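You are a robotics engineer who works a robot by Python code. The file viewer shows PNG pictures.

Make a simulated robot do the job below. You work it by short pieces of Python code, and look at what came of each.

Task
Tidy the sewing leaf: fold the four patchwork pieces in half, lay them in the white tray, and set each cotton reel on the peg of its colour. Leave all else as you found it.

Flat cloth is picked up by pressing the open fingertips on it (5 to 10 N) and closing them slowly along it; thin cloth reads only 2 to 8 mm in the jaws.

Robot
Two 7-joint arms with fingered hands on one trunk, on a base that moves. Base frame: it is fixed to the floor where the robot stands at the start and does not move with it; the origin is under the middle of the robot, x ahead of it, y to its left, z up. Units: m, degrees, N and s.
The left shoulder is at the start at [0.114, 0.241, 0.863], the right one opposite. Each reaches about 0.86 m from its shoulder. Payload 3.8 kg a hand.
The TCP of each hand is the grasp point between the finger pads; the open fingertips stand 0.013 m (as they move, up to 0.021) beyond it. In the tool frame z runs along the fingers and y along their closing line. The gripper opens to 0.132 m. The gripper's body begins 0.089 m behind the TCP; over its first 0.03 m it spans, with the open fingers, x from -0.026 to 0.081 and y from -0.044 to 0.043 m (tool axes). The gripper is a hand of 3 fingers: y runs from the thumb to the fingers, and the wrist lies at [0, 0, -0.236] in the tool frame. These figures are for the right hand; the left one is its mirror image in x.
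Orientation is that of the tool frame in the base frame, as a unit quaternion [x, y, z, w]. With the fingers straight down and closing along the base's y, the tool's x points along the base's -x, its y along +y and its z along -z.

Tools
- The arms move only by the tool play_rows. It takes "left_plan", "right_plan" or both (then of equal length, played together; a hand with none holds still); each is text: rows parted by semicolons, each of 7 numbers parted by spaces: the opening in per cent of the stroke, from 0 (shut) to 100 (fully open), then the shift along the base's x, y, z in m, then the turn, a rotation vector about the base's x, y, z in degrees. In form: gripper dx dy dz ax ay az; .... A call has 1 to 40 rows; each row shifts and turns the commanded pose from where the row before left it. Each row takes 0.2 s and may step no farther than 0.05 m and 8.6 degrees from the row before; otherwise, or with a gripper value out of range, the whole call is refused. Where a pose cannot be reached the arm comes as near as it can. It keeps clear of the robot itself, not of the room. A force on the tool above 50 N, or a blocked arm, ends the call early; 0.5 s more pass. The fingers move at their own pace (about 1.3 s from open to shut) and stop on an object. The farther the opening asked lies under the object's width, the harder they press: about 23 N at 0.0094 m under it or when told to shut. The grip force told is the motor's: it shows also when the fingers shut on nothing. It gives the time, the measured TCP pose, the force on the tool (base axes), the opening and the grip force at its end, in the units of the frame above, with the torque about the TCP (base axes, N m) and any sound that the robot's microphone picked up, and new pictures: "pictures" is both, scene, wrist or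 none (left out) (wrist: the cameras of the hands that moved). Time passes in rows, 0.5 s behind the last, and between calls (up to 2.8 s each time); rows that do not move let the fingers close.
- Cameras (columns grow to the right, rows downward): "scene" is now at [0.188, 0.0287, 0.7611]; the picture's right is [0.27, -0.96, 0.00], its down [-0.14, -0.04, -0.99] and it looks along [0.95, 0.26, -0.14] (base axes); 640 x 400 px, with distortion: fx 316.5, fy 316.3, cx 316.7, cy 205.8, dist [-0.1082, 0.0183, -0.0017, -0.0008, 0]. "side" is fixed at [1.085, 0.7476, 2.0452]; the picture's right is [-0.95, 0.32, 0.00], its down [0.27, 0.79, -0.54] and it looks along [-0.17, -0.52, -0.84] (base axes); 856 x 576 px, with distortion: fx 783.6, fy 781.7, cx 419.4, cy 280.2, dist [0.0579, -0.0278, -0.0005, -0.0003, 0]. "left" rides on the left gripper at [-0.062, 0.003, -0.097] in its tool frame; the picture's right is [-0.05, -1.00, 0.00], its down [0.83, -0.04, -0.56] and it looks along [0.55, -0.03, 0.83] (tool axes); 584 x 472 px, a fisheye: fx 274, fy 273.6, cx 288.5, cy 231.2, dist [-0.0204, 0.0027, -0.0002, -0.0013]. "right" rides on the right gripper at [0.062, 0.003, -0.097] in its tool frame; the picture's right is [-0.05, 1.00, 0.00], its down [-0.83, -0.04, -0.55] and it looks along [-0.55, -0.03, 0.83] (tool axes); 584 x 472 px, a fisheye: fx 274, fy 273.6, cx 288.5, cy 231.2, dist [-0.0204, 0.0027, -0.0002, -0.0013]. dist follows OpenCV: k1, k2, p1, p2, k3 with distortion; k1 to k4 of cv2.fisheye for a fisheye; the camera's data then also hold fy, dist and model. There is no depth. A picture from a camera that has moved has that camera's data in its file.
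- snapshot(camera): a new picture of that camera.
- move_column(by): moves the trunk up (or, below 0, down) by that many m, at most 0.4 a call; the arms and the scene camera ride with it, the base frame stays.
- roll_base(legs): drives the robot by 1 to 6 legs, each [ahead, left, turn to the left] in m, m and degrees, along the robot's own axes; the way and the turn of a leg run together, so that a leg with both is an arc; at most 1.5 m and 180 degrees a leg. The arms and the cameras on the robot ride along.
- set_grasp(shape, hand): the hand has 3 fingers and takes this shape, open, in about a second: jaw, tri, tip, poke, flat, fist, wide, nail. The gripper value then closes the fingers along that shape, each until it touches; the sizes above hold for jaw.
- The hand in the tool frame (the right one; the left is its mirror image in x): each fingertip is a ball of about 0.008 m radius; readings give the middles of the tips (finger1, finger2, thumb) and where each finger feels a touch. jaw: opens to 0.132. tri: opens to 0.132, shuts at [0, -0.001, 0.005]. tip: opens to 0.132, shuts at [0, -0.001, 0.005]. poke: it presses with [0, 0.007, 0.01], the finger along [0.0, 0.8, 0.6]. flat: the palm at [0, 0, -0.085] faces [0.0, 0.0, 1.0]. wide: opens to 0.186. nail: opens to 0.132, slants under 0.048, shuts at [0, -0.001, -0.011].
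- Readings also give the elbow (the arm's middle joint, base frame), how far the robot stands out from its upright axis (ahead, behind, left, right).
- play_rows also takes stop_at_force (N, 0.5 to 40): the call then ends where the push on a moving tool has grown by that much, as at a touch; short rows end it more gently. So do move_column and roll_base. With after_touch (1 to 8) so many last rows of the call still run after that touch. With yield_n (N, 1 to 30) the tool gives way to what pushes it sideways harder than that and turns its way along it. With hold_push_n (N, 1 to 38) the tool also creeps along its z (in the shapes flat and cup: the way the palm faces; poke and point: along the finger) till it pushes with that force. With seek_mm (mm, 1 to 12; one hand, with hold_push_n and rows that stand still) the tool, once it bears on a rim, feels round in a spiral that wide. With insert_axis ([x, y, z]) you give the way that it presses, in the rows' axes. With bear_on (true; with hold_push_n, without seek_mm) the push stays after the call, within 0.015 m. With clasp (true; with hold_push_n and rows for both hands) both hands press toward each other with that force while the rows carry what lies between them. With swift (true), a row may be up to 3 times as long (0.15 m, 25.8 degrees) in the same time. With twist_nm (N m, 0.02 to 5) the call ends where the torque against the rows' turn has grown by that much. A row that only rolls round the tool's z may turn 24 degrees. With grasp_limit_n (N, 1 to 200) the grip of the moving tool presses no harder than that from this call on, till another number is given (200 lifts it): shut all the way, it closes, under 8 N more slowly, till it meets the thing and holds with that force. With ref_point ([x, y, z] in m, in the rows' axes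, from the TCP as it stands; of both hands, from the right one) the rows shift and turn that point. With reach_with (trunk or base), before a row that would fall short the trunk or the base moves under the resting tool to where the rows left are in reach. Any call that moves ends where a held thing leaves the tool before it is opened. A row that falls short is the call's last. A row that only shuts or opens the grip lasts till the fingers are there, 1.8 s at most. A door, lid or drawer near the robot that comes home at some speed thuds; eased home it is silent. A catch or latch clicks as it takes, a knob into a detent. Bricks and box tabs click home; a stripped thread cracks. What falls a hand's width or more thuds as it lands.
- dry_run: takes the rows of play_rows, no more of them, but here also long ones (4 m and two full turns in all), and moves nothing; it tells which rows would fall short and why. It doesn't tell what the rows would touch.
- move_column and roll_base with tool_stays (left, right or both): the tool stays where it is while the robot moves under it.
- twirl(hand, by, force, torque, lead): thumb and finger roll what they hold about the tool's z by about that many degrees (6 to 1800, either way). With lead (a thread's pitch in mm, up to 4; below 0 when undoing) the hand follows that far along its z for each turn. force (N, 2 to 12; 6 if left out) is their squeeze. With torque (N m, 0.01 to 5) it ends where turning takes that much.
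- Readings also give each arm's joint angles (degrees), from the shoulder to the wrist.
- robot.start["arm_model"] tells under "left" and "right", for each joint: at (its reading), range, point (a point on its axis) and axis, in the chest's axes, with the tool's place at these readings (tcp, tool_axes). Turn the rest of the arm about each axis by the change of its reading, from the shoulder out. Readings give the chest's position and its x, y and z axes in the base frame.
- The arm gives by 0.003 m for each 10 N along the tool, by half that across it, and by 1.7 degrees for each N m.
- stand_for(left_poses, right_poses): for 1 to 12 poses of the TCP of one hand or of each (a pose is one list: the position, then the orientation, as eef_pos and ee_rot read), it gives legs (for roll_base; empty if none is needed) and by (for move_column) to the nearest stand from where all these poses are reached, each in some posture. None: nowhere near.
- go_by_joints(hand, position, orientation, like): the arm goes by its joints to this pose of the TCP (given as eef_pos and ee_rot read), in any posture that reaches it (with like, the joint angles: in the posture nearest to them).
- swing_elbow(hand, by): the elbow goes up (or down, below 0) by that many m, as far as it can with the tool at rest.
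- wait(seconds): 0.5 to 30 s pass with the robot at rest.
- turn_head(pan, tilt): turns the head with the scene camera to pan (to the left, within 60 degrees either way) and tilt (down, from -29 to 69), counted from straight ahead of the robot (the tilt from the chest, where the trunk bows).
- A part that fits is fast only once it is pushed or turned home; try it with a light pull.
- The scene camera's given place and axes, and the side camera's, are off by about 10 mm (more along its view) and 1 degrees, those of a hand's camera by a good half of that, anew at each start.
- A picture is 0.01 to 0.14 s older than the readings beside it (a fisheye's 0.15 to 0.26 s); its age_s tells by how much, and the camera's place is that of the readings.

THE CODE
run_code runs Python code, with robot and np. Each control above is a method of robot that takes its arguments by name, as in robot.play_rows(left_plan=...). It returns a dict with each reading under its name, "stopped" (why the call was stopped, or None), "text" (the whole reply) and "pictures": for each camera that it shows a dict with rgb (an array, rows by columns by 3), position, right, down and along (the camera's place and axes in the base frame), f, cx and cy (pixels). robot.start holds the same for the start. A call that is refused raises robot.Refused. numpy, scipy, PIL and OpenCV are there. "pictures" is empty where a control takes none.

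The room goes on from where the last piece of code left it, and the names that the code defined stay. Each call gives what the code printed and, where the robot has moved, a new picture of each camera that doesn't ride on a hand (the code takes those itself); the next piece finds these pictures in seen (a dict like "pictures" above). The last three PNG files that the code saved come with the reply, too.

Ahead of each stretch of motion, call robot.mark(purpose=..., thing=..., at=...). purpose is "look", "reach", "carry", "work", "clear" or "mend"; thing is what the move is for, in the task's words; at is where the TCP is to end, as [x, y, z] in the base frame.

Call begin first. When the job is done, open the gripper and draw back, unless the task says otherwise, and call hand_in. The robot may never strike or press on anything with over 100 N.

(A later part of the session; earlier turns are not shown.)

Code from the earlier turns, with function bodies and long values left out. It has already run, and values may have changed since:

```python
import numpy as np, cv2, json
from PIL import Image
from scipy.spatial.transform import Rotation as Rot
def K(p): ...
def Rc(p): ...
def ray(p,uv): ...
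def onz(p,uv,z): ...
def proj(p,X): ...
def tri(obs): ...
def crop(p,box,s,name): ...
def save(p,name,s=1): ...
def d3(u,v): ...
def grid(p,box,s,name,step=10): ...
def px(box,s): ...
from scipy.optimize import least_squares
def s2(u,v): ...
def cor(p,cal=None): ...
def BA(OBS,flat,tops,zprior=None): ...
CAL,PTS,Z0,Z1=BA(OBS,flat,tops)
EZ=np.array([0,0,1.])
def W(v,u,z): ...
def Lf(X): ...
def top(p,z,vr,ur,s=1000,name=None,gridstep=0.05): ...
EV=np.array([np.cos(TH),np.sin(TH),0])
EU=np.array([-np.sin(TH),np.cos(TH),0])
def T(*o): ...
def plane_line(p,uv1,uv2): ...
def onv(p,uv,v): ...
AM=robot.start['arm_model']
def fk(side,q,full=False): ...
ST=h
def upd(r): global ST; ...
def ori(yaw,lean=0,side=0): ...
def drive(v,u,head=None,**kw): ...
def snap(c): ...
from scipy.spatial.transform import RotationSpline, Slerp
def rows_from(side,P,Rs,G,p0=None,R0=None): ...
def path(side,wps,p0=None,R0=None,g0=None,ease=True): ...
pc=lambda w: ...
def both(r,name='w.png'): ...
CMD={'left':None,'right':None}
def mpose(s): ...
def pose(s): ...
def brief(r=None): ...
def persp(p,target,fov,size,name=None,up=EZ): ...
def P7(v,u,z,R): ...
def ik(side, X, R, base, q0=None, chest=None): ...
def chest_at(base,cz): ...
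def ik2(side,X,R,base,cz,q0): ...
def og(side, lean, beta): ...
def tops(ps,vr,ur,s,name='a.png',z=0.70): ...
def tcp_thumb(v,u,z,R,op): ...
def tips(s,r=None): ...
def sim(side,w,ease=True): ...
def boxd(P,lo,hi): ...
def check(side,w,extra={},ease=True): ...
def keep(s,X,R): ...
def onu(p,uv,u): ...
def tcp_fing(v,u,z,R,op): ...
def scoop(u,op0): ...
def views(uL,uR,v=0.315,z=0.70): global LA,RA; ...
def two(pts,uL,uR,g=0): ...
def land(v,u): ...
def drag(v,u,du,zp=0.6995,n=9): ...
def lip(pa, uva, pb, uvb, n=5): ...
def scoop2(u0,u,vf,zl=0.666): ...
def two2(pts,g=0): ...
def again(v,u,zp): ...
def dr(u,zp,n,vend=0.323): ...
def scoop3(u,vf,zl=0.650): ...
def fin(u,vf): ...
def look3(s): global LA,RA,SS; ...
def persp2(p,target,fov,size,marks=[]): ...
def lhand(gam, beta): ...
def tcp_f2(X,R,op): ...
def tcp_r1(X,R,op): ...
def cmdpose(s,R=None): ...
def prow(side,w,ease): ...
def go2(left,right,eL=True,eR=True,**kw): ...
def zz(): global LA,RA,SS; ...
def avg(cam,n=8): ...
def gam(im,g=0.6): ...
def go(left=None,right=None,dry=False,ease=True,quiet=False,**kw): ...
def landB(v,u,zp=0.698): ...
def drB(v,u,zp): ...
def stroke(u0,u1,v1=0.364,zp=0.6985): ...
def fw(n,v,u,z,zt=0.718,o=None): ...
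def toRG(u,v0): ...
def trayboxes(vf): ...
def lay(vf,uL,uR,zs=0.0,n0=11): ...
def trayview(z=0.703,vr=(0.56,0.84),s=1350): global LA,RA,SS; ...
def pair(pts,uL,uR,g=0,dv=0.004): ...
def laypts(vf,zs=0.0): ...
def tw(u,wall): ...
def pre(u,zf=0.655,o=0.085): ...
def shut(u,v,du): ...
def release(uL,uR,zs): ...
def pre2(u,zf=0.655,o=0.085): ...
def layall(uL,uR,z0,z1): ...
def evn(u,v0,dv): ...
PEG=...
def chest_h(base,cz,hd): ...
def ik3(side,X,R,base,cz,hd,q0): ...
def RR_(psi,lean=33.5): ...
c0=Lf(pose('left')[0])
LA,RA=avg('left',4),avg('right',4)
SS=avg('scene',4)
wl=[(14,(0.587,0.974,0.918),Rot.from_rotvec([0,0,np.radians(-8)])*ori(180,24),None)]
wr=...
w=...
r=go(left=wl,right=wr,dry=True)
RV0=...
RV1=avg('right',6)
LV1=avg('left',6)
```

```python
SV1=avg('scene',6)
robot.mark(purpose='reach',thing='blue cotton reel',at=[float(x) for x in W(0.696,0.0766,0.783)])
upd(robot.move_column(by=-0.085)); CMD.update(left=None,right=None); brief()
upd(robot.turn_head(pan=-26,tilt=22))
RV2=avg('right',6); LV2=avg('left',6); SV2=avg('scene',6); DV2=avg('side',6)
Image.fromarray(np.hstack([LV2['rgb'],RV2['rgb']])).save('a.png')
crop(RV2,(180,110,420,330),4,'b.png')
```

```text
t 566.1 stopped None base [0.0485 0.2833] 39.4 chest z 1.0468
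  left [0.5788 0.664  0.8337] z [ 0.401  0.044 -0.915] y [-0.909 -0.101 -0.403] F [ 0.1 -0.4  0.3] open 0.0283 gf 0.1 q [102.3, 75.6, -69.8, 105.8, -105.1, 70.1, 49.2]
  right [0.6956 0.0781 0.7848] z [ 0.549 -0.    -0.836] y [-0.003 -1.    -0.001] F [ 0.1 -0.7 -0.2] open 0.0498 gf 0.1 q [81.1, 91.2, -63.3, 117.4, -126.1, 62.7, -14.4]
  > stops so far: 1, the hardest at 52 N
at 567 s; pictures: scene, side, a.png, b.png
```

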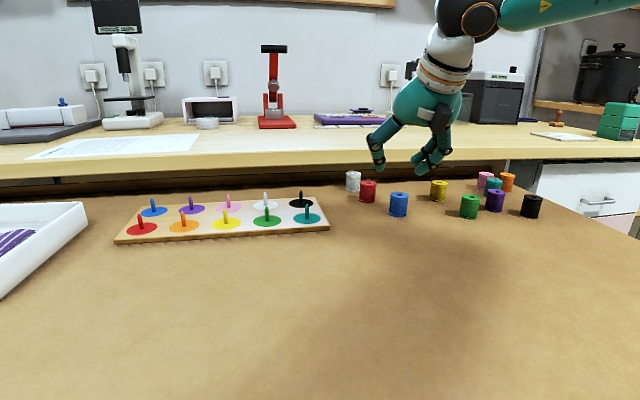

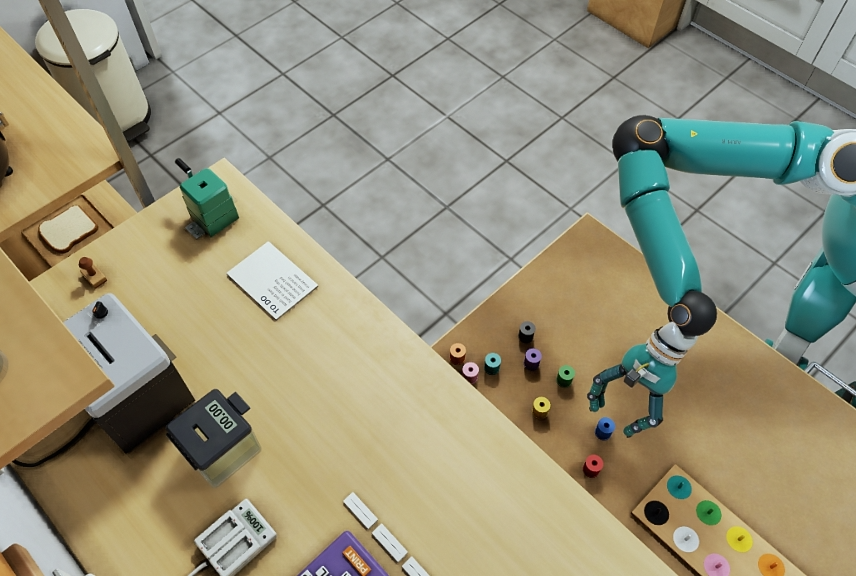

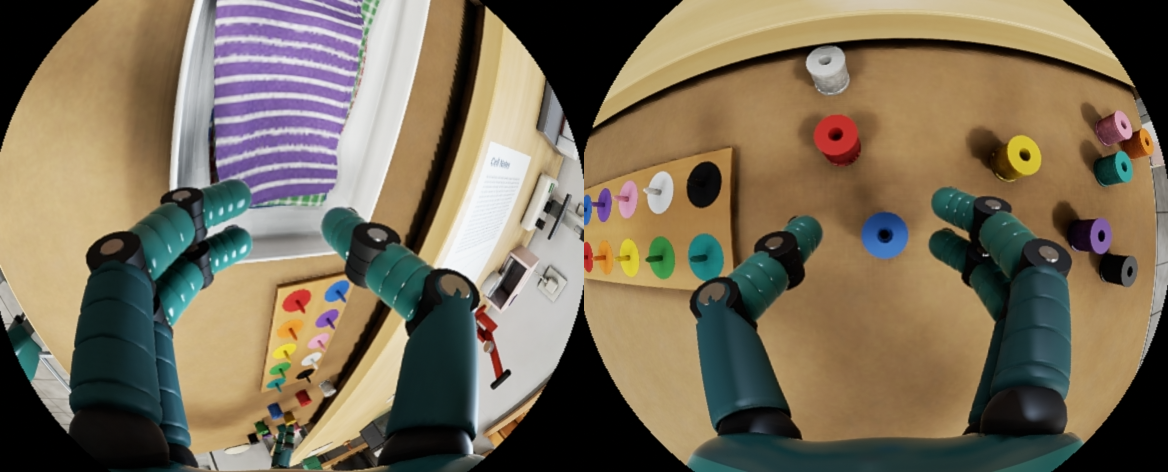

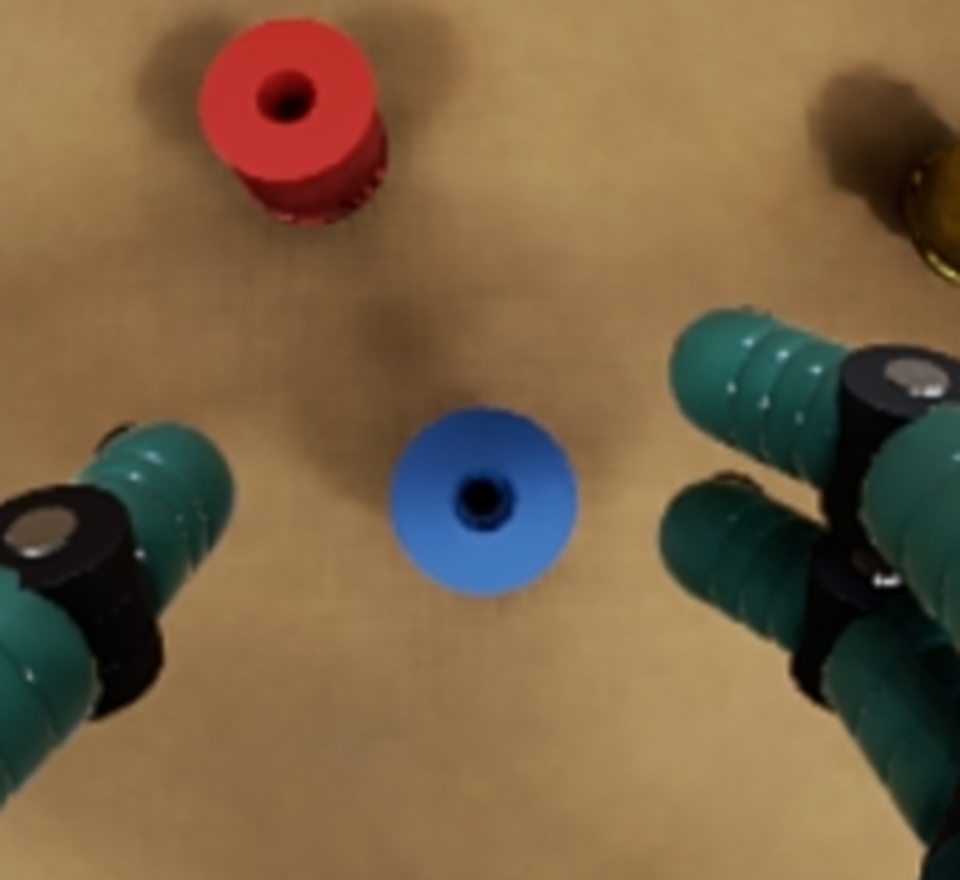

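```python
from scipy.ndimage import map_coordinates, gaussian_filter1d
def fitcirc(p,c,z,r,dr=0.004,n=72,iters=3,fixr=False,q=None,ret=False):
    q=q or cor(p); c=np.array(c,float); im=p['rgb'].astype(float)
    a=np.linspace(0,2*np.pi,n,endpoint=False); D=np.c_[np.cos(a),np.sin(a)]
    for it in range(iters):
        rs=np.linspace(max(r-dr,0.0005),r+dr,41); P=c[None,None]+D[:,None]*rs[None,:,None]
        X=P[...,:1]*EV+P[...,1:]*EU+z*EZ; uv=proj(q,X.reshape(-1,3))
        I=np.stack([map_coordinates(im[...,k],[uv[:,1],uv[:,0]],order=3,mode='nearest') for k in range(3)],-1).reshape(n,41,3)
        G=np.linalg.norm(gaussian_filter1d(I,1.5,axis=1,order=1),axis=-1); G[:,:2]=0; G[:,-2:]=0
        j=G.argmax(1); g=G[np.arange(n),j]
        y0,y2=G[np.arange(n),j-1],G[np.arange(n),np.minimum(j+1,40)]; off=np.clip(0.5*(y0-y2)/np.minimum(y0-2*g+y2,-1e-6),-1,1)
        E=c+D*(rs[j]+off*(rs[1]-rs[0]))[:,None]
        f=lambda x:(np.linalg.norm(E-x[:2],axis=1)-(r if fixr else x[2]))
        s=least_squares(f,np.r_[c,r],loss='cauchy',f_scale=0.0003,x_scale=0.001)
        c=s.x[:2]; r=r if fixr else s.x[2]; dr=max(dr*0.6,0.0015); inl=(np.abs(f(s.x))<0.0006).mean()
    return c,r,inl
RG0={'blue':(0.694,0.074),'red':(0.762,0.104),'white':(0.824,0.112),'yellow':(0.747,-0.031),'green':(0.667,-0.043),'purple':(0.686,-0.109),'black':(0.650,-0.156),'teal':(0.748,-0.155),'pink':(0.792,-0.170),'orange':(0.780,-0.215)}
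Image.fromarray(np.vstack([top(p,0.73,(0.62,0.86),(-0.26,0.16),2200) for p in (RV1,RV2)])).save('a.png')
Image.fromarray(np.vstack([top(p,0.707,(0.63,0.79),(0.18,0.51),2200) for p in (RV1,RV2,SV1)])).save('b.png')
q=cor(RV2); tp=np.array([W(*t) for t in tips('right')]); uv=proj(q,tp); print(uv)
im=cv2.resize(RV2['rgb'][170:290,190:410],None,fx=6,fy=6,interpolation=cv2.INTER_CUBIC)
for x,X in zip(uv,tp):
    cc=(int((x[0]-190+0.5)*6),int((x[1]-170+0.5)*6)); cv2.circle(im,cc,int(6*274*0.008/np.linalg.norm(X-q['position'])),(255,255,0),1); cv2.circle(im,cc,2,(255,255,0),-1)
Image.fromarray(im).save('c.png'); print(ST['right_fingertips'])
```

```text
[[360.537  199.4745]
 [358.5758 240.8486]
 [217.8292 229.0942]]
[[0.011, 0.0325, 0.0052], [-0.0119, 0.0336, 0.0056], [-0.0005, -0.0332, 0.0044]]
at 567 s; pictures: a.png, b.png, c.png
```

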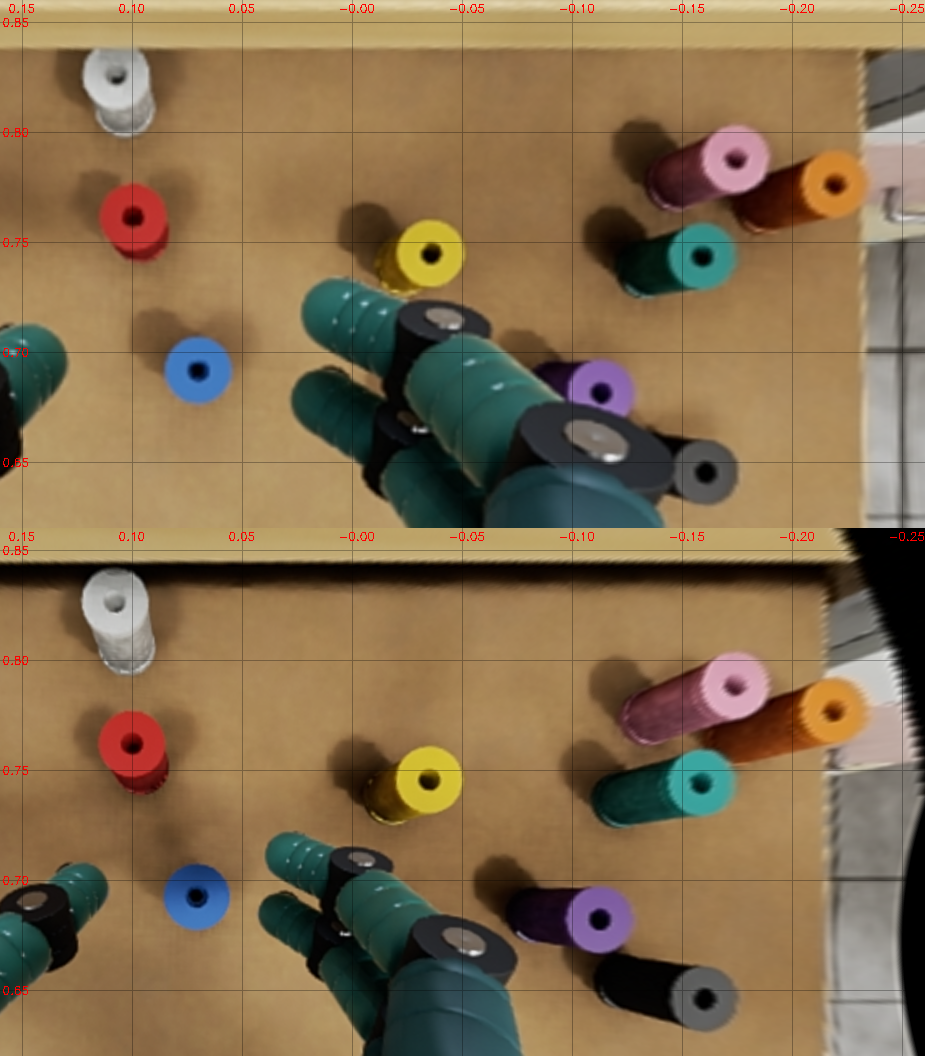

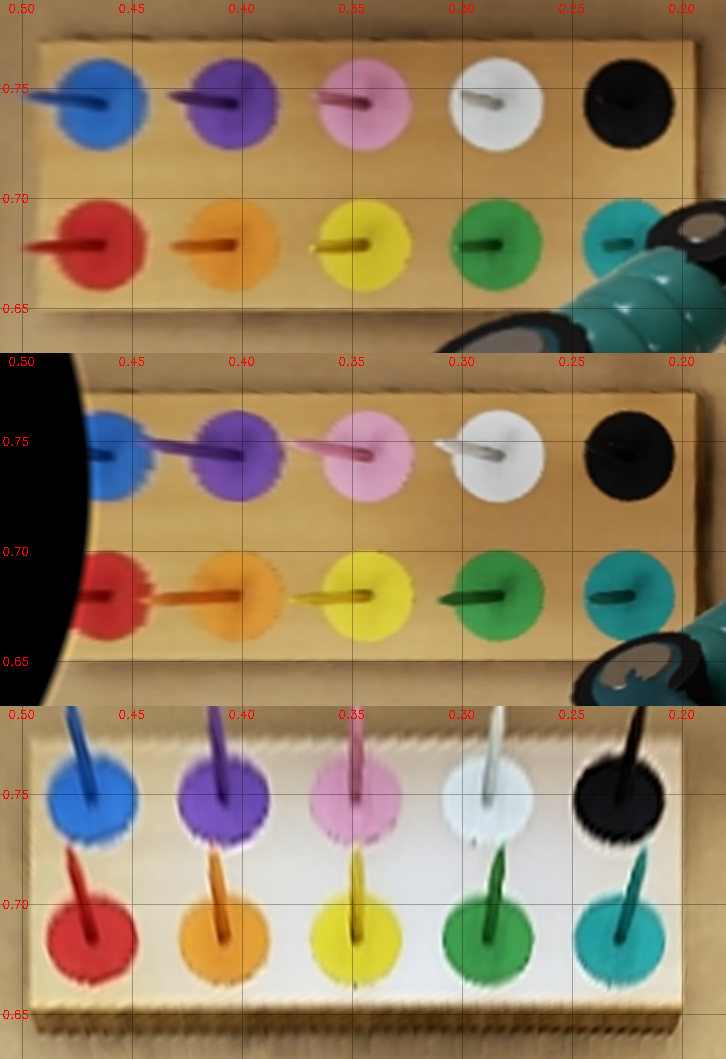

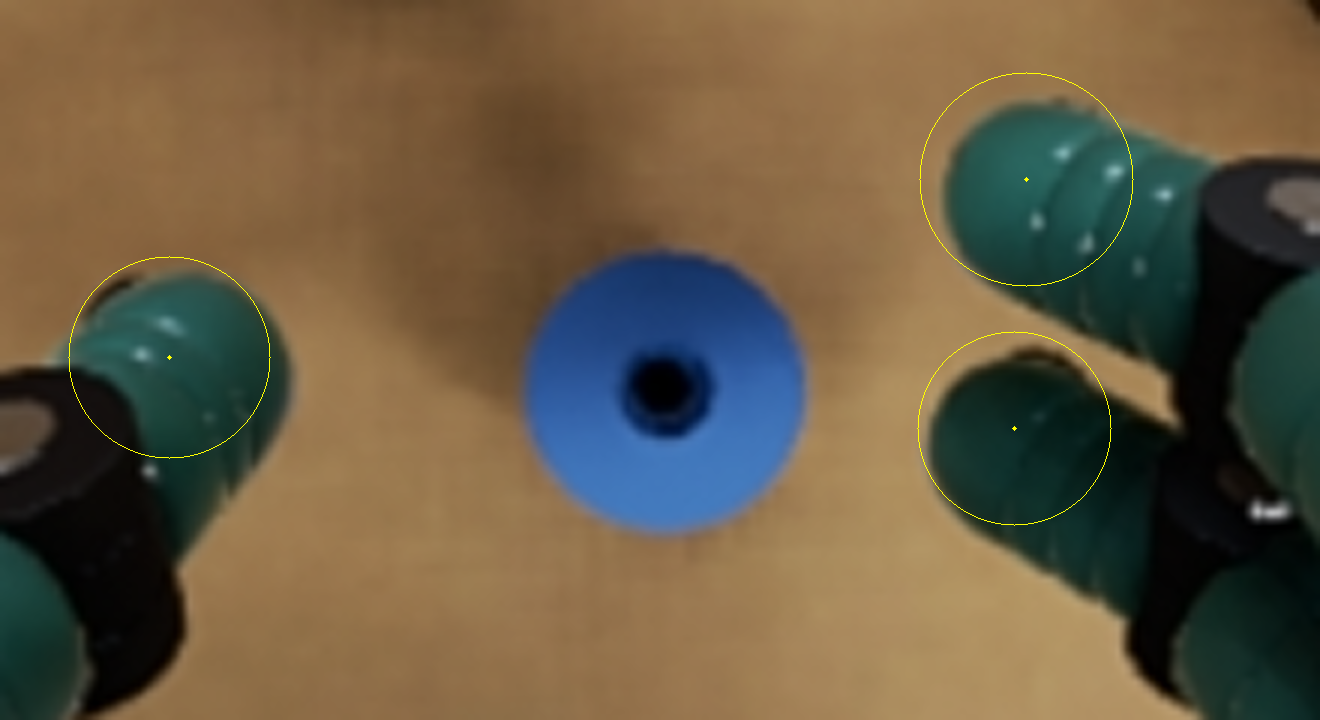

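```python
O2={}
PG0={k:(v-0.004,u-0.004) for k,(v,u) in PEG.items()}
RG1={'blue':(0.692,0.0705),'red':(0.762,0.100),'white':(0.8265,0.1075),'yellow':(0.745,-0.035),'green':(0.663,-0.046),'purple':(0.682,-0.1125),'black':(0.646,-0.160),'teal':(0.744,-0.159),'pink':(0.788,-0.174),'orange':(0.777,-0.219)}
for nm,p,ks,rk in (('RV0',RV0,list(PG0),['blue','red','yellow','green']),('RV1',RV1,[k for k in PG0 if k!='teal'],['blue','red','white','yellow','teal','pink','orange','black']),('RV2',RV2,[k for k in PG0 if k not in('blue','red')],[k for k in RG1 if k!='green'])):
    for k in ks:
        c,r,inl=fitcirc(p,PG0[k],0.707,0.0208); 
        if inl>0.5: O2.setdefault('p'+k,[]).append((p,proj(cor(p),W(*c,0.707))[0]))
        print(nm,'peg',k,c.round(4),round(r,4),round(inl,2))
    for k in rk:
        c,r,inl=fitcirc(p,RG1[k],0.73,0.015); 
        if inl>0.5: O2.setdefault('r'+k,[]).append((p,proj(cor(p),W(*c,0.73))[0]))
        print(nm,'reel',k,c.round(4),round(r,4),round(inl,2))
TIPO=[(tp[0],np.array([190+1040/6-0.5,170+195/6-0.5])),(tp[1],np.array([190+1022/6-0.5,170+450/6-0.5])),(tp[2],np.array([190+190/6-0.5,170+375/6-0.5]))]
def BA2(O2):
    keys=list(O2); X0=np.array([PG0[k[1:]] if k[0]=='p' else RG1[k[1:]] for k in keys])
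    def res(x):
        cal={'right':x[:6]}; X=x[8:].reshape(-1,2); cc={}; out=[]
        for k,Xi in zip(keys,X):
            for p,uv in O2[k]:
                if id(p) not in cc: cc[id(p)]=cor(p,cal)
                out+=list((proj(cc[id(p)],W(*Xi,x[6] if k[0]=='p' else x[7]))[0]-uv)/0.5)
        for X_,uv in TIPO: out+=list((proj(cor(RV2,cal),X_)[0]-uv)/0.8)
        out+=list((x[:3]-CAL['right'][:3])/0.003)+list((x[3:6]-CAL['right'][3:])/0.005)
        return np.array(out)
    s=least_squares(res,np.r_[CAL['right'],0.707,0.73,X0.ravel()],loss='soft_l1',x_scale=0.01)
    print('cost',s.cost,len(s.fun),s.x[:8].round(4),'tips',s.fun[-12:-6].round(1)); return s.x[:6],s.x[6],s.x[7],dict(zip(keys,s.x[8:].reshape(-1,2)))
calR,ZB,ZR,PP=BA2(O2)
for k,v in PP.items(): print(k,v.round(4),len(O2[k]))
```

```text
RV0 peg teal [0.6789 0.2239] 0.0207 1.0
RV0 peg green [0.6785 0.2839] 0.0207 0.99
RV0 peg yellow [0.678  0.3437] 0.0208 1.0
RV0 peg orange [0.6775 0.4038] 0.0211 0.99
RV0 peg red [0.6769 0.4636] 0.0207 1.0
RV0 peg black [0.7427 0.2245] 0.0206 0.99
RV0 peg white [0.7422 0.2844] 0.021 1.0
RV0 peg pink [0.7416 0.3442] 0.0208 0.99
RV0 peg purple [0.741  0.4044] 0.0207 0.99
RV0 peg blue [0.7406 0.4642] 0.0207 1.0
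RV0 reel blue [0.694  0.0675] 0.015 0.81
RV0 reel red [0.7634 0.0979] 0.0149 0.78
RV0 reel yellow [ 0.7482 -0.0382] 0.0152 0.69
RV0 reel green [ 0.6669 -0.0508] 0.0151 0.5
RV1 peg green [0.6789 0.2846] 0.0208 1.0
RV1 peg yellow [0.6787 0.3446] 0.0207 0.93
RV1 peg orange [0.6789 0.4046] 0.0214 0.85
RV1 peg red [0.6787 0.4646] 0.0208 0.89
RV1 peg black [0.7428 0.2243] 0.0206 1.0
RV1 peg white [0.7427 0.2844] 0.021 1.0
RV1 peg pink [0.7426 0.3443] 0.0207 0.9
RV1 peg purple [0.7427 0.4043] 0.0207 0.9
RV1 peg blue [0.7427 0.4643] 0.0208 0.94
RV1 reel blue [0.6919 0.0701] 0.0151 1.0
RV1 reel red [0.7615 0.0997] 0.0152 0.94
RV1 reel white [0.8255 0.1073] 0.0151 0.76
RV1 reel yellow [ 0.7451 -0.0355] 0.0152 1.0
RV1 reel teal [ 0.7437 -0.159 ] 0.0151 0.97
RV1 reel pink [ 0.7879 -0.1743] 0.0151 0.93
RV1 reel orange [ 0.7766 -0.2191] 0.015 0.88
RV1 reel black [ 0.6454 -0.1605] 0.015 0.86
RV2 peg teal [0.6799 0.2241] 0.0207 0.86
RV2 peg green [0.6799 0.2836] 0.0208 0.96
RV2 peg yellow [0.6796 0.3432] 0.0206 0.96
RV2 peg orange [0.68   0.4025] 0.0213 0.75
RV2 peg black [0.7433 0.224 ] 0.0205 1.0
RV2 peg white [0.7432 0.2836] 0.0208 0.94
RV2 peg pink [0.7432 0.3432] 0.0205 0.86
RV2 peg purple [0.7432 0.4023] 0.0207 0.78
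RV2 reel blue [0.6925 0.0708] 0.015 1.0
RV2 reel red [0.7621 0.1003] 0.015 1.0
RV2 reel white [0.8263 0.1078] 0.0154 0.79
RV2 reel yellow [ 0.7458 -0.0349] 0.0151 1.0
RV2 reel purple [ 0.6822 -0.1125] 0.0151 1.0
RV2 reel black [ 0.6461 -0.1599] 0.0151 0.88
RV2 reel teal [ 0.7445 -0.1587] 0.0151 0.94
RV2 reel pink [ 0.7886 -0.174 ] 0.0151 0.92
RV2 reel orange [ 0.7774 -0.2188] 0.0149 0.78
cost 16.499003500094155 106 [ 0.0004 -0.0013 -0.0068  0.0064 -0.0022  0.0041  0.7086  0.7328] tips [-0.3  1.   0.7 -1.1 -0.4 -0.2]
pteal [0.6815 0.2252] 2
pgreen [0.6811 0.2852] 3
pyellow [0.6806 0.345 ] 3
porange [0.6806 0.4051] 3
pred [0.6797 0.4651] 2
pblack [0.7449 0.2257] 3
pwhite [0.7447 0.2857] 3
ppink [0.7445 0.3455] 3
ppurple [0.7444 0.4057] 3
pblue [0.7438 0.4659] 2
rblue [0.6942 0.0719] 3
rred [0.7633 0.1013] 3
ryellow [ 0.7471 -0.0327] 3
rwhite [0.827  0.1089] 2
rteal [ 0.7458 -0.1551] 2
rpink [ 0.7896 -0.1703] 2
rorange [ 0.7785 -0.2145] 2
rblack [ 0.6486 -0.1561] 2
rpurple [ 0.6842 -0.1088] 1
at 567 s; pictures: none, as the robot has not moved
```

```python
CAL['right']=calR
PEGM={k[1:]:v for k,v in PP.items() if k[0]=='p'}; REELM={k[1:]:v for k,v in PP.items() if k[0]=='r'}; REELM['green']=np.array([0.6655,-0.044])
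ZP=0.722
def offs(psi,lean=33.5):
    "reel centre minus TCP in the leaf plane, for a centred grip"
    a=np.radians(psi); f=0.0047*np.sin(np.radians(lean))-0.0002; l=-0.0009
    return np.array([f*np.cos(a)-l*np.sin(a),f*np.sin(a)+l*np.cos(a)])
def bias():
    return Lf(pose('right')[0])-Lf(mpose('right')[0])
CMD['right']=cmdpose('right',RR_(0))
c,r,inl=fitcirc(RV2,REELM['blue'],ZR,0.015); print(c,r,inl)
t=np.r_[c-offs(0),ZP]+bias()*[1,1,0]; print(t)
w=[(4,(t[0],t[1],0.742),RR_(0),pc(0.045)),(3,tuple(t),RR_(0),pc(0.045)),(1,None,None,None),(1,None,None,0),(2,None,None,0)]
robot.mark(purpose='reach',thing='blue cotton reel',at=[float(x) for x in W(*t)])
go(right=w,grasp_limit_n=7)
RA=avg('right',4); SS=avg('scene',4); LA=avg('left',4)
print(ST['right_fingertips'],tips('right'))
Image.fromarray(np.hstack([persp(RA,W(*c,ZR),50,600,up=EV),persp(SS,W(*c,0.72),12,600)])).save('a.png')
print(fitcirc(RA,c,ZR,0.015),fitcirc(RA,c,ZR,0.0048,dr=0.001))
```

```text
right cmd [0.6961 0.0776 0.7838] spread [[1.3, -0.7, 0.4], [-1.0, 0.1, -0.6], [-0.3, 0.6, 0.1]] meas [0.696  0.0766 0.7844]
[0.6942 0.072 ] 0.014810381711962969 1.0
[0.6919 0.074  0.722 ]
t 571.6 stopped None base [0.0485 0.2833] 39.4 chest z 1.0468
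  left [0.5797 0.6658 0.8334] z [ 0.401  0.044 -0.915] y [-0.909 -0.101 -0.403] F [-0.1  0.   0.1] open 0.0283 gf 0.0 q [102.4, 75.5, -69.9, 105.6, -105.1, 70.0, 49.1]
  right [0.692  0.0725 0.7219] z [ 0.547 -0.    -0.837] y [-0.002 -1.    -0.002] F [ 0. -0.  0.] open 0.0002 gf 7.0 q [74.7, 87.1, -65.5, 114.6, -135.0, 58.2, -10.1]
  > stops so far: 1, the hardest at 52 N
[[0.0125, 0.0058, 0.004], [-0.0122, 0.0061, 0.0037], [0.0006, -0.002, 0.0028]] [[0.7046 0.0666 0.7254]
 [0.6838 0.0664 0.7121]
 [0.694  0.0745 0.7199]]
(array([0.6943, 0.0709]), np.float64(0.014621093365026754), np.float64(0.375)) (array([0.6927, 0.0719]), np.float64(0.006283853370757779), np.float64(0.6666666666666666))
at 572 s; pictures: scene, side, a.png
```

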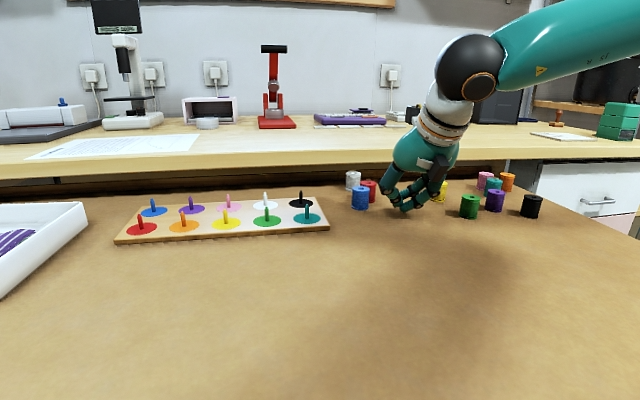

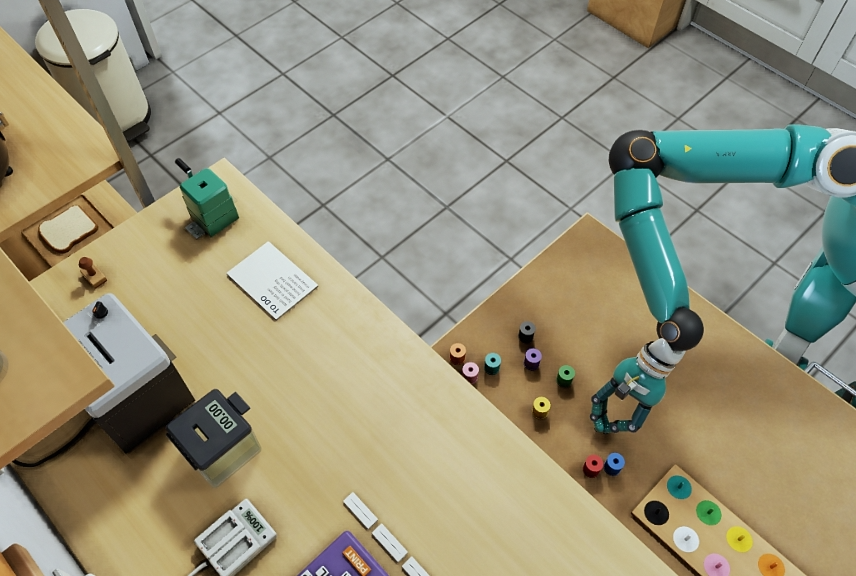

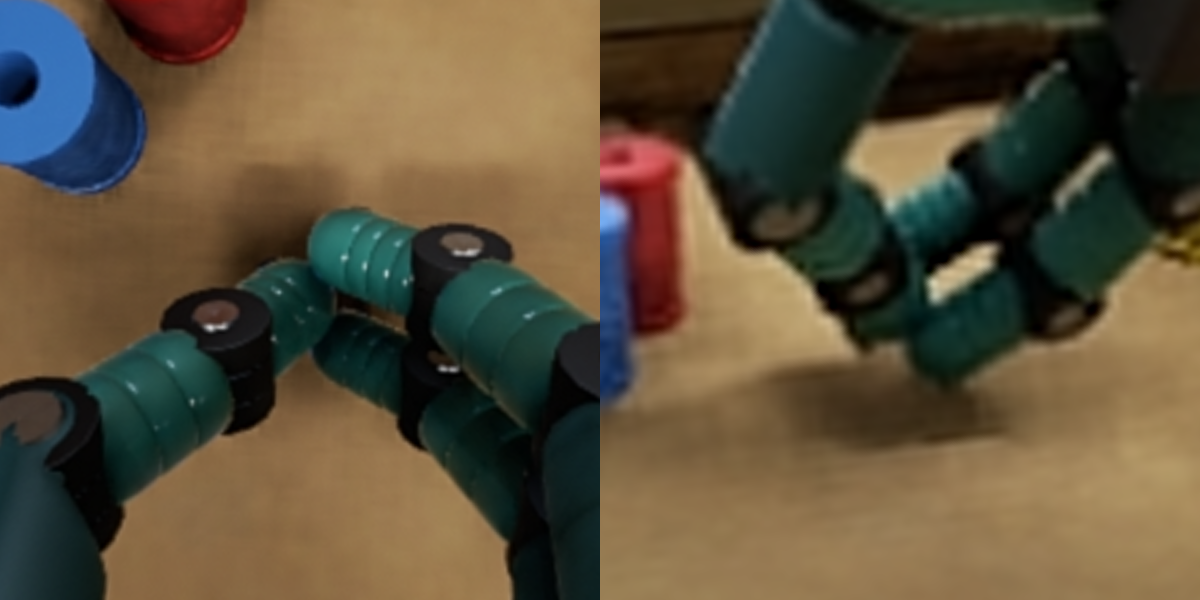

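```python
print(ST['text'])
DV=avg('side',4)
Image.fromarray(np.hstack([top(p,ZR,(0.66,0.86),(0.02,0.22),3000) for p in (RA,DV)])).save('a.png')
for p in (RA,DV,DV2):
    print(p['cam'],fitcirc(p,(0.737,0.118),ZR,0.015,dr=0.005),fitcirc(p,REELM['red'],ZR,0.015))
crop(RA,(150,60,450,340),3.5,'b.png')
```

```text
time_s: 571.6
left_eef_pos: [0.2514, 0.8463, 0.8334]
left_ee_rot: [0.851, -0.483, 0.102, -0.179]
left_contact_force: [-0.2, 0.0, -0.2]
left_mean force: [-0.14, -0.04, 0.1]
left_moment: [0.0, 0.02, 0.01]
left_opening: 0.0283
left_gripper_force: 0.0
left_shape: jaw
left_fingertips: [[-0.0118, 0.0223, 0.0055], [0.0125, 0.0231, 0.0054], [-0.0004, -0.0237, 0.0045]]
left_joint angles: [102.4, 75.5, -69.9, 105.6, -105.1, 70.0, 49.1]
left_elbow: [-0.1245, 0.8421, 1.0663]
right_eef_pos: [0.5996, 0.3529, 0.7219]
right_ee_rot: [0.937, 0.202, 0.279, -0.061]
right_contact_force: [0.3, 0.4, -0.4]
right_mean force: [0.02, -0.03, 0.01]
right_moment: [0.04, 0.01, 0.0]
right_opening: 0.0002
right_gripper_force: 7.0
right_shape: jaw
right_fingertips: [[0.0125, 0.0058, 0.004], [-0.0122, 0.0061, 0.0037], [0.0006, -0.002, 0.0028]]
right_joint angles: [74.7, 87.1, -65.5, 114.6, -135.0, 58.2, -10.1]
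right_elbow: [0.4419, 0.0238, 1.0336]
right joints allow a turn about the tool's z of: [240.0, -170.0]
trunk travel left (down, up): [-0.348, 0.133]
robot x, y, heading: [-0.0734, 0.2779, 39.4]
stands out: [0.655, 0.28, 0.538, 0.599]
chest position: [-0.0357, 0.3086, 1.0468]
chest axes: [[0.6737, 0.5551, -0.4879], [-0.6359, 0.7718, 0.0], [0.3765, 0.3103, 0.8729]]
head pan, tilt: [-26.0, 22.0]
stops so far: 1, the hardest at 52 N
right (array([0.74  , 0.1177]), np.float64(0.014029077487835164), np.float64(0.4027777777777778)) (array([0.7627, 0.1002]), np.float64(0.014887549582833339), np.float64(1.0))
side (array([0.7357, 0.1258]), np.float64(0.014985190322986851), np.float64(0.9583333333333334)) (array([0.765 , 0.1028]), np.float64(0.0149975979577546), np.float64(0.875))
side (array([0.7371, 0.117 ]), np.float64(0.01675394601940359), np.float64(0.4166666666666667)) (array([0.7651, 0.1026]), np.float64(0.014962893969873235), np.float64(0.9722222222222222))
at 572 s; pictures: a.png, b.png
```

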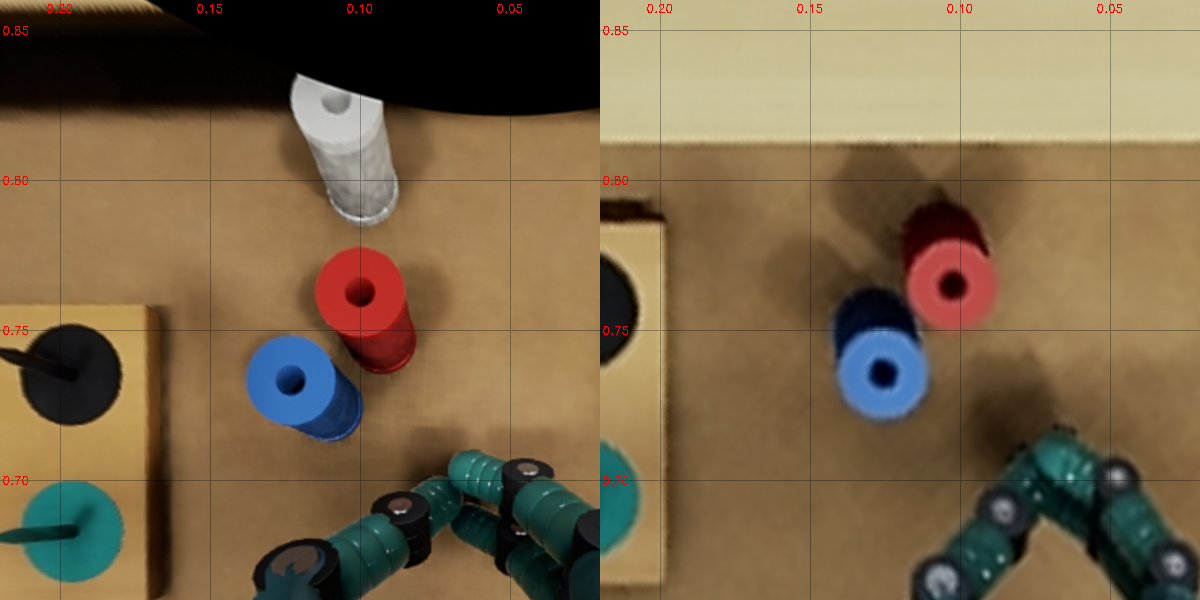

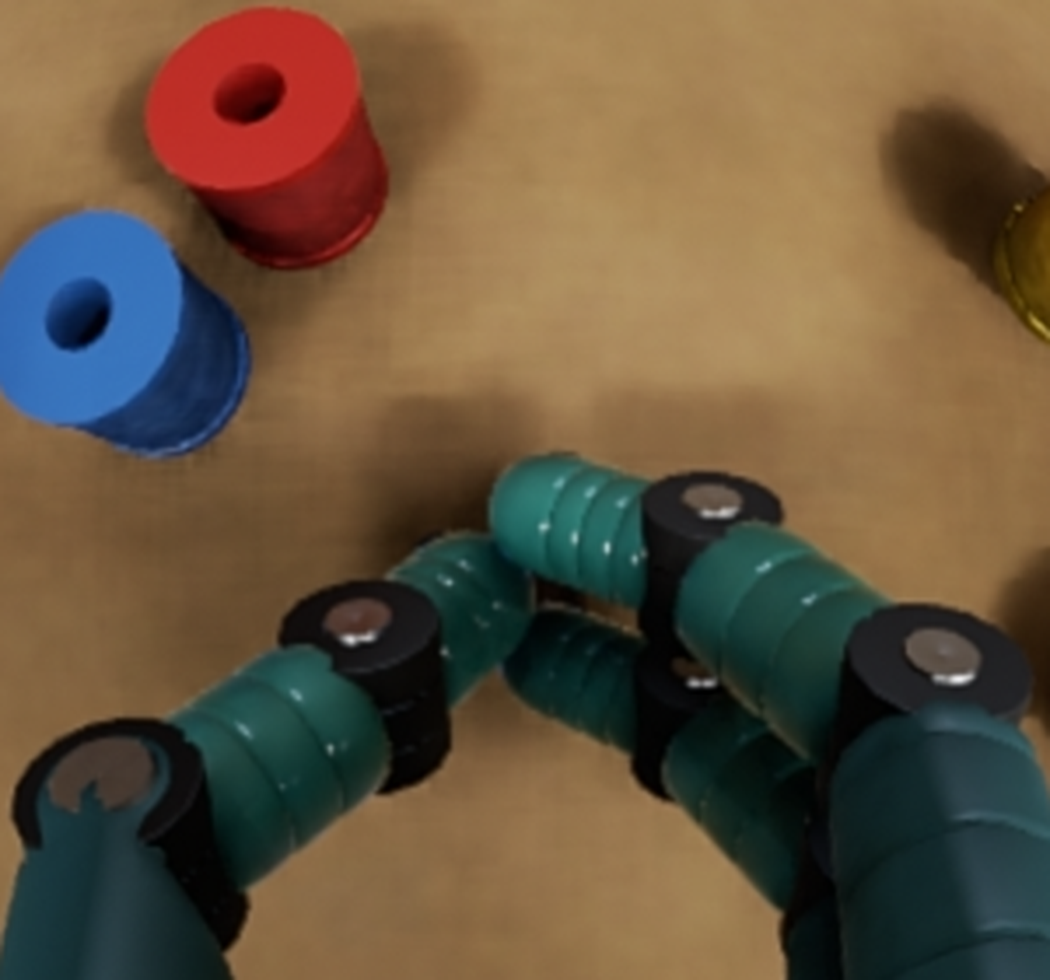

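```python
REELM['blue']=np.array([0.734,0.1243])
print('chest model',Lf(chest_h((0.0485,0.2833),1.0468,14.9)[0]),Lf(ST['chest position']),np.degrees(np.arcsin(0.4879)))
def ik4(X,R,q0,cp=None,C=None,side='right'):
    cp=np.array(ST['chest position']) if cp is None else cp; C=np.array(ST['chest axes']).T if C is None else C
    p=C.T@(W(*X)-cp); Rt=C.T@R.as_matrix(); rg=np.array(AM[side]['range']); q0=np.array(q0,float)
    def f(q):
        pp,RR=fk(side,q); m=np.minimum(q-rg[:,0],rg[:,1]-q)
        return np.r_[(pp-p)*1000,Rot.from_matrix(RR@Rt.T).as_rotvec()*200,(q-q0)*0.003,np.maximum(0,25-m)*0.03]
    s=least_squares(f,np.clip(q0,rg[:,0]+1,rg[:,1]-1),bounds=(rg[:,0],rg[:,1]),max_nfev=40)
    q=s.x; return q,float(np.linalg.norm(s.fun[:6])),float(np.minimum(q-rg[:,0],rg[:,1]-q).min())
q0=[90,70,-80,70,-100,50,-30]
for lean in (0,10,20):
    print('lean',lean)
    for nm,X in [('r'+k,(*v,0.725)) for k,v in REELM.items()]+[('p'+k,(*v,0.735)) for k,v in PEGM.items() if k in('blue','red','purple','orange','pink','white')]:
        psi=np.degrees(np.arctan2(X[1]-0.07,X[0]-0.15))
        q,e,m=ik4(X,RR_(psi,lean),q0); print('  %-8s psi %4.0f'%(nm,psi),q.round(0),round(e,1),round(m))
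```

```text
chest model [0.0857 0.2932 1.0468] [0.0955 0.2956 1.0468] 29.202647877746625
lean 0
  rblue    psi    5 [100.  66. -79.  70. -87.  76. -53.] 0.0 39
  rred     psi    3 [100.  63. -77.  59. -86.  78. -60.] 0.0 37
  ryellow  psi  -10 [ 94.  77. -79.  61. -80.  74. -60.] 0.0 41
  rwhite   psi    3 [105.  40. -75.  11. -87.  80. -85.] 6.2 9
  rteal    psi  -21 [ 88.  78. -75.  42. -76.  76. -71.] 0.0 39
  rpink    psi  -21 [ 94.  64. -81.  11. -72.  77. -87.] 14.6 9
  rorange  psi  -24 [ 92.  67. -81.  11. -70.  76. -87.] 20.1 9
  rblack   psi  -24 [ 83. 100. -81.  80. -73.  63. -53.] 0.0 47
  rpurple  psi  -19 [ 86.  92. -78.  76. -77.  68. -54.] 0.0 47
  rgreen   psi  -12 [ 89.  92. -79.  88. -82.  68. -46.] 0.0 47
  porange  psi   32 [111.  30. -80.  52. -90.  81. -61.] 0.0 34
  pred     psi   37 [114.  12. -78.  25. -91.  83. -75.] 0.0 23
  pwhite   psi   20 [108.  42. -79.  51. -89.  81. -63.] 0.0 34
  ppink    psi   25 [110.  29. -78.  35. -90.  82. -71.] 0.0 33
  ppurple  psi   29 [114.  14. -83.  11. -84.  80. -83.] 9.5 9
  pblue    psi   34 [116.   9. -85.  11. -83.  75. -83.] 30.5 9
lean 10
  rblue    psi    5 [ 97.  72. -77.  84. -97.  68. -44.] 0.0 47
  rred     psi    3 [ 96.  70. -76.  75. -95.  68. -49.] 0.0 47
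  ryellow  psi  -10 [ 91.  84. -78.  76. -89.  63. -49.] 0.0 52
  rwhite   psi    3 [100.  57. -75.  47. -92.  70. -65.] 0.0 45
  rteal    psi  -21 [ 85.  88. -76.  63. -81.  62. -58.] 0.0 53
  rpink    psi  -21 [ 87.  76. -71.  38. -82.  68. -72.] 0.0 36
  rorange  psi  -24 [ 85.  76. -69.  31. -80.  68. -76.] 0.0 29
  rblack   psi  -24 [ 84. 105. -85.  92. -84.  52. -41.] 0.0 42
  rpurple  psi  -19 [ 86.  98. -80.  88. -87.  57. -43.] 0.0 49
  rgreen   psi  -12 [ 89.  97. -81.  99. -93.  58. -35.] 0.0 45
  porange  psi   32 [110.  38. -82.  69. -97.  72. -50.] 0.0 43
  pred     psi   37 [112.  26. -82.  55. -95.  72. -58.] 0.0 43
  pwhite   psi   20 [106.  50. -81.  69. -96.  71. -51.] 0.0 44
  ppink    psi   25 [109.  41. -81.  59. -95.  71. -56.] 0.0 44
  ppurple  psi   29 [111.  29. -80.  44. -94.  72. -64.] 0.0 42
  pblue    psi   34 [115.   9. -81.  11. -87.  71. -82.] 4.3 9
lean 20
  rblue    psi    5 [  94.   76.  -77.   94. -109.   61.  -33.] 0.0 50
  rred     psi    3 [  95.   75.  -78.   87. -106.   59.  -37.] 0.0 56
  ryellow  psi  -10 [  90.   89.  -81.   88. -101.   54.  -36.] 0.0 56
  rwhite   psi    3 [ 98.  65. -79.  65. -99.  59. -51.] 0.0 56
  rteal    psi  -21 [ 85.  94. -81.  77. -91.  49. -45.] 0.0 53
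  rpink    psi  -21 [ 83.  86. -74.  59. -88.  54. -57.] 0.0 57
  rorange  psi  -24 [ 82.  87. -76.  56. -83.  52. -60.] 0.0 54
  rblack   psi  -24 [  83.  109.  -86.  102. -101.   44.  -25.] 0.0 38
  rpurple  psi  -19 [  85.  102.  -83.   99. -102.   48.  -28.] 0.0 45
  rgreen   psi  -12 [  86.  100.  -82.  108. -109.   52.  -21.] 0.0 36
  porange  psi   32 [ 108.   43.  -83.   82. -108.   64.  -39.] 0.0 51
  pred     psi   37 [ 111.   33.  -84.   70. -105.   63.  -45.] 0.0 52
  pwhite   psi   20 [ 103.   56.  -79.   82. -107.   64.  -41.] 0.0 51
  ppink    psi   25 [ 106.   47.  -82.   74. -105.   63.  -45.] 0.0 52
  ppurple  psi   29 [ 109.   38.  -83.   63. -102.   62.  -51.] 0.0 53
  pblue    psi   34 [111.  26. -82.  47. -99.  62. -60.] 0.0 45
at 572 s; pictures: none, as the robot has not moved
```

```python
ZP=0.724; ZH=0.758
psi,lean=-25,15
t=np.r_[REELM['blue']-offs(psi,lean),ZH]
p0=Lf(pose('right')[0])
w=[(3,(p0[0]+0.004,p0[1]+0.004,0.748),Slerp([0,1],Rot.concatenate([pose('right')[1],RR_(psi,lean)]))(0.25),pc(0.03)),(5,tuple(t+[0,0,0.004]),RR_(psi,lean),pc(0.046))]
robot.mark(purpose='mend',thing='blue cotton reel (slipped out of the grip)',at=[float(x) for x in W(*t)])
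go(right=w,grasp_limit_n=200)
RA=avg('right',4); c,r,inl=fitcirc(RA,REELM['blue'],ZR,0.015); print(c,r,inl,fitcirc(RA,REELM['red'],ZR,0.015),bias())
top(RA,ZR,(0.66,0.86),(0.02,0.22),3000,'a.png');
```

```text
t 573.6 stopped None base [0.0485 0.2833] 39.4 chest z 1.0468
  left [0.5798 0.6658 0.8333] z [ 0.401  0.044 -0.915] y [-0.909 -0.101 -0.403] F [-0.2 -0.   0. ] open 0.0283 gf 0.0 q [102.4, 75.5, -69.9, 105.6, -105.1, 70.0, 49.1]
  right [0.733  0.1257 0.7599] z [ 0.234 -0.104 -0.967] y [-0.423 -0.906 -0.005] F [0.8 1.  0.7] open 0.0442 gf 0.0 q [90.5, 69.3, -61.5, 88.5, -109.8, 82.9, -8.6]
  > stops so far: 1, the hardest at 52 N
[0.7328 0.126 ] 0.014828979358299002 0.9722222222222222 (array([0.762 , 0.1029]), np.float64(0.014840683825811048), np.float64(1.0)) [ 0.0004 -0.0002  0.0021]
at 574 s; pictures: scene, side, a.png
```

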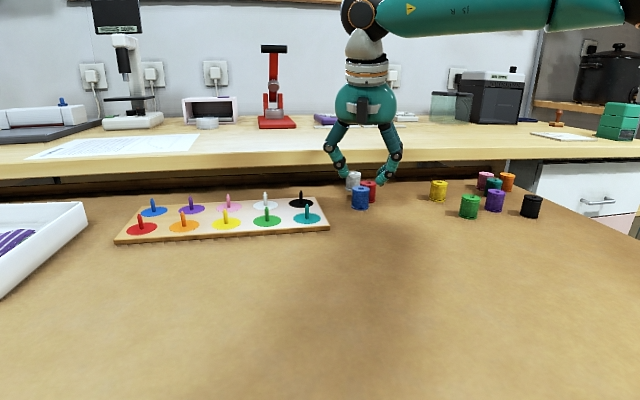

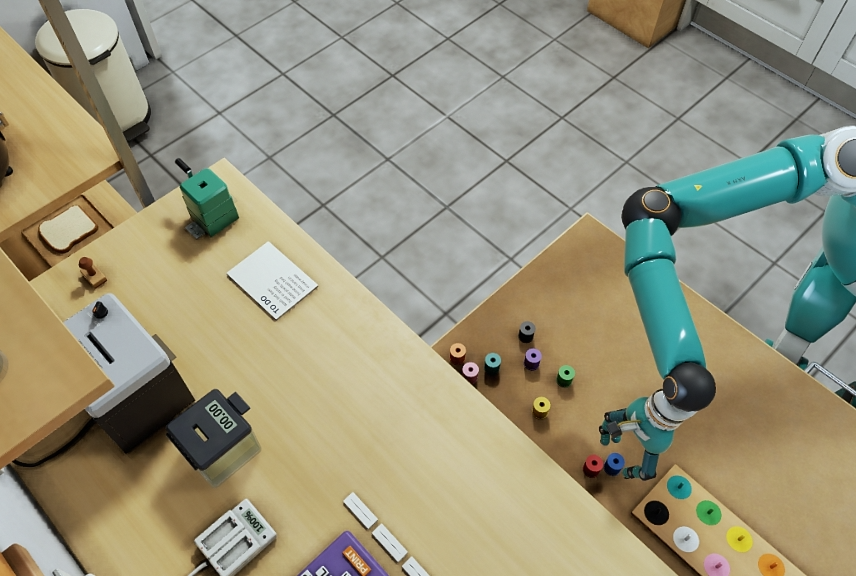

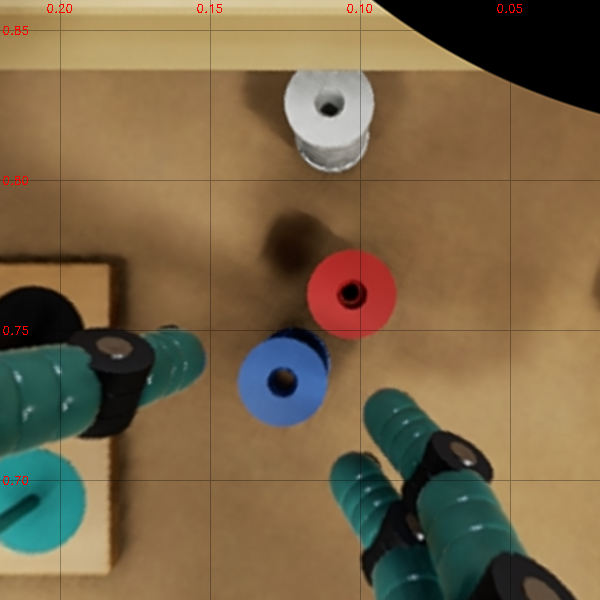

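```python
ZR=0.7315
c,r,inl=fitcirc(RA,REELM['blue'],ZR,0.015); print(c,r)
t=np.r_[c-offs(psi,lean),ZP]+bias()*[1,1,0]; print(t)
w=[(5,tuple(t),None,pc(0.038)),(1,None,None,None),(4,None,None,pc(0.024)),(2,None,None,None)]
robot.mark(purpose='reach',thing='blue cotton reel',at=[float(x) for x in W(*t)])
go(right=w)
def lookr(c,z=None,fov=50):
    global RA,SS,LA
    z=ZR if z is None else z
    RA=avg('right',4); SS=avg('scene',4); LA=avg('left',4)
    Image.fromarray(np.hstack([persp(RA,W(*c,z-0.005),fov,560,up=EV),persp(SS,W(*c,z-0.015),12,560),persp(LA,W(*c,z-0.015),14,560)])).save('a.png')
lookr(c); print(ST['right_fingertips'],tips('right')); print(fitcirc(RA,c,ZR,0.015))
print([l for l in ST['text'].split('\n') if 'right' in l and ('touch' in l or 'feel' in l)])
```

```text
[0.7325 0.1262] 0.01496667123772982
[0.7323 0.1272 0.724 ]
t 577.0 stopped None base [0.0485 0.2833] 39.4 chest z 1.0468
  left [0.5797 0.6658 0.8334] z [ 0.401  0.044 -0.915] y [-0.909 -0.101 -0.403] F [-0.1  0.1  0. ] open 0.0283 gf 0.1 q [102.4, 75.5, -69.9, 105.6, -105.1, 70.0, 49.1]
  right [0.7331 0.1267 0.7217] z [ 0.237 -0.102 -0.966] y [-0.421 -0.907 -0.007] F [ 0.1 -0.2  0.1] open 0.0253 gf 3.1 q [87.6, 67.2, -62.7, 86.9, -112.5, 79.3, -7.9]
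  > right_touch: [[0.0083, 0.0148, 0.0042], [-0.0079, 0.0135, 0.0047], [0.0004, -0.0129, 0.0035]]
  > stops so far: 1, the hardest at 52 N
[[0.0125, 0.0206, 0.0049], [-0.0131, 0.0206, 0.0044], [0.0003, -0.0204, 0.0037]] [[0.7365 0.1024 0.72  ]
 [0.7139 0.1129 0.7139]
 [0.7428 0.1447 0.7183]]
(array([0.7304, 0.1238]), np.float64(0.014994139214193918), np.float64(0.9722222222222222))
['right_touch: [[0.0083, 0.0148, 0.0042], [-0.0079, 0.0135, 0.0047], [0.0004, -0.0129, 0.0035]]']
at 577 s; pictures: scene, side, a.png
```

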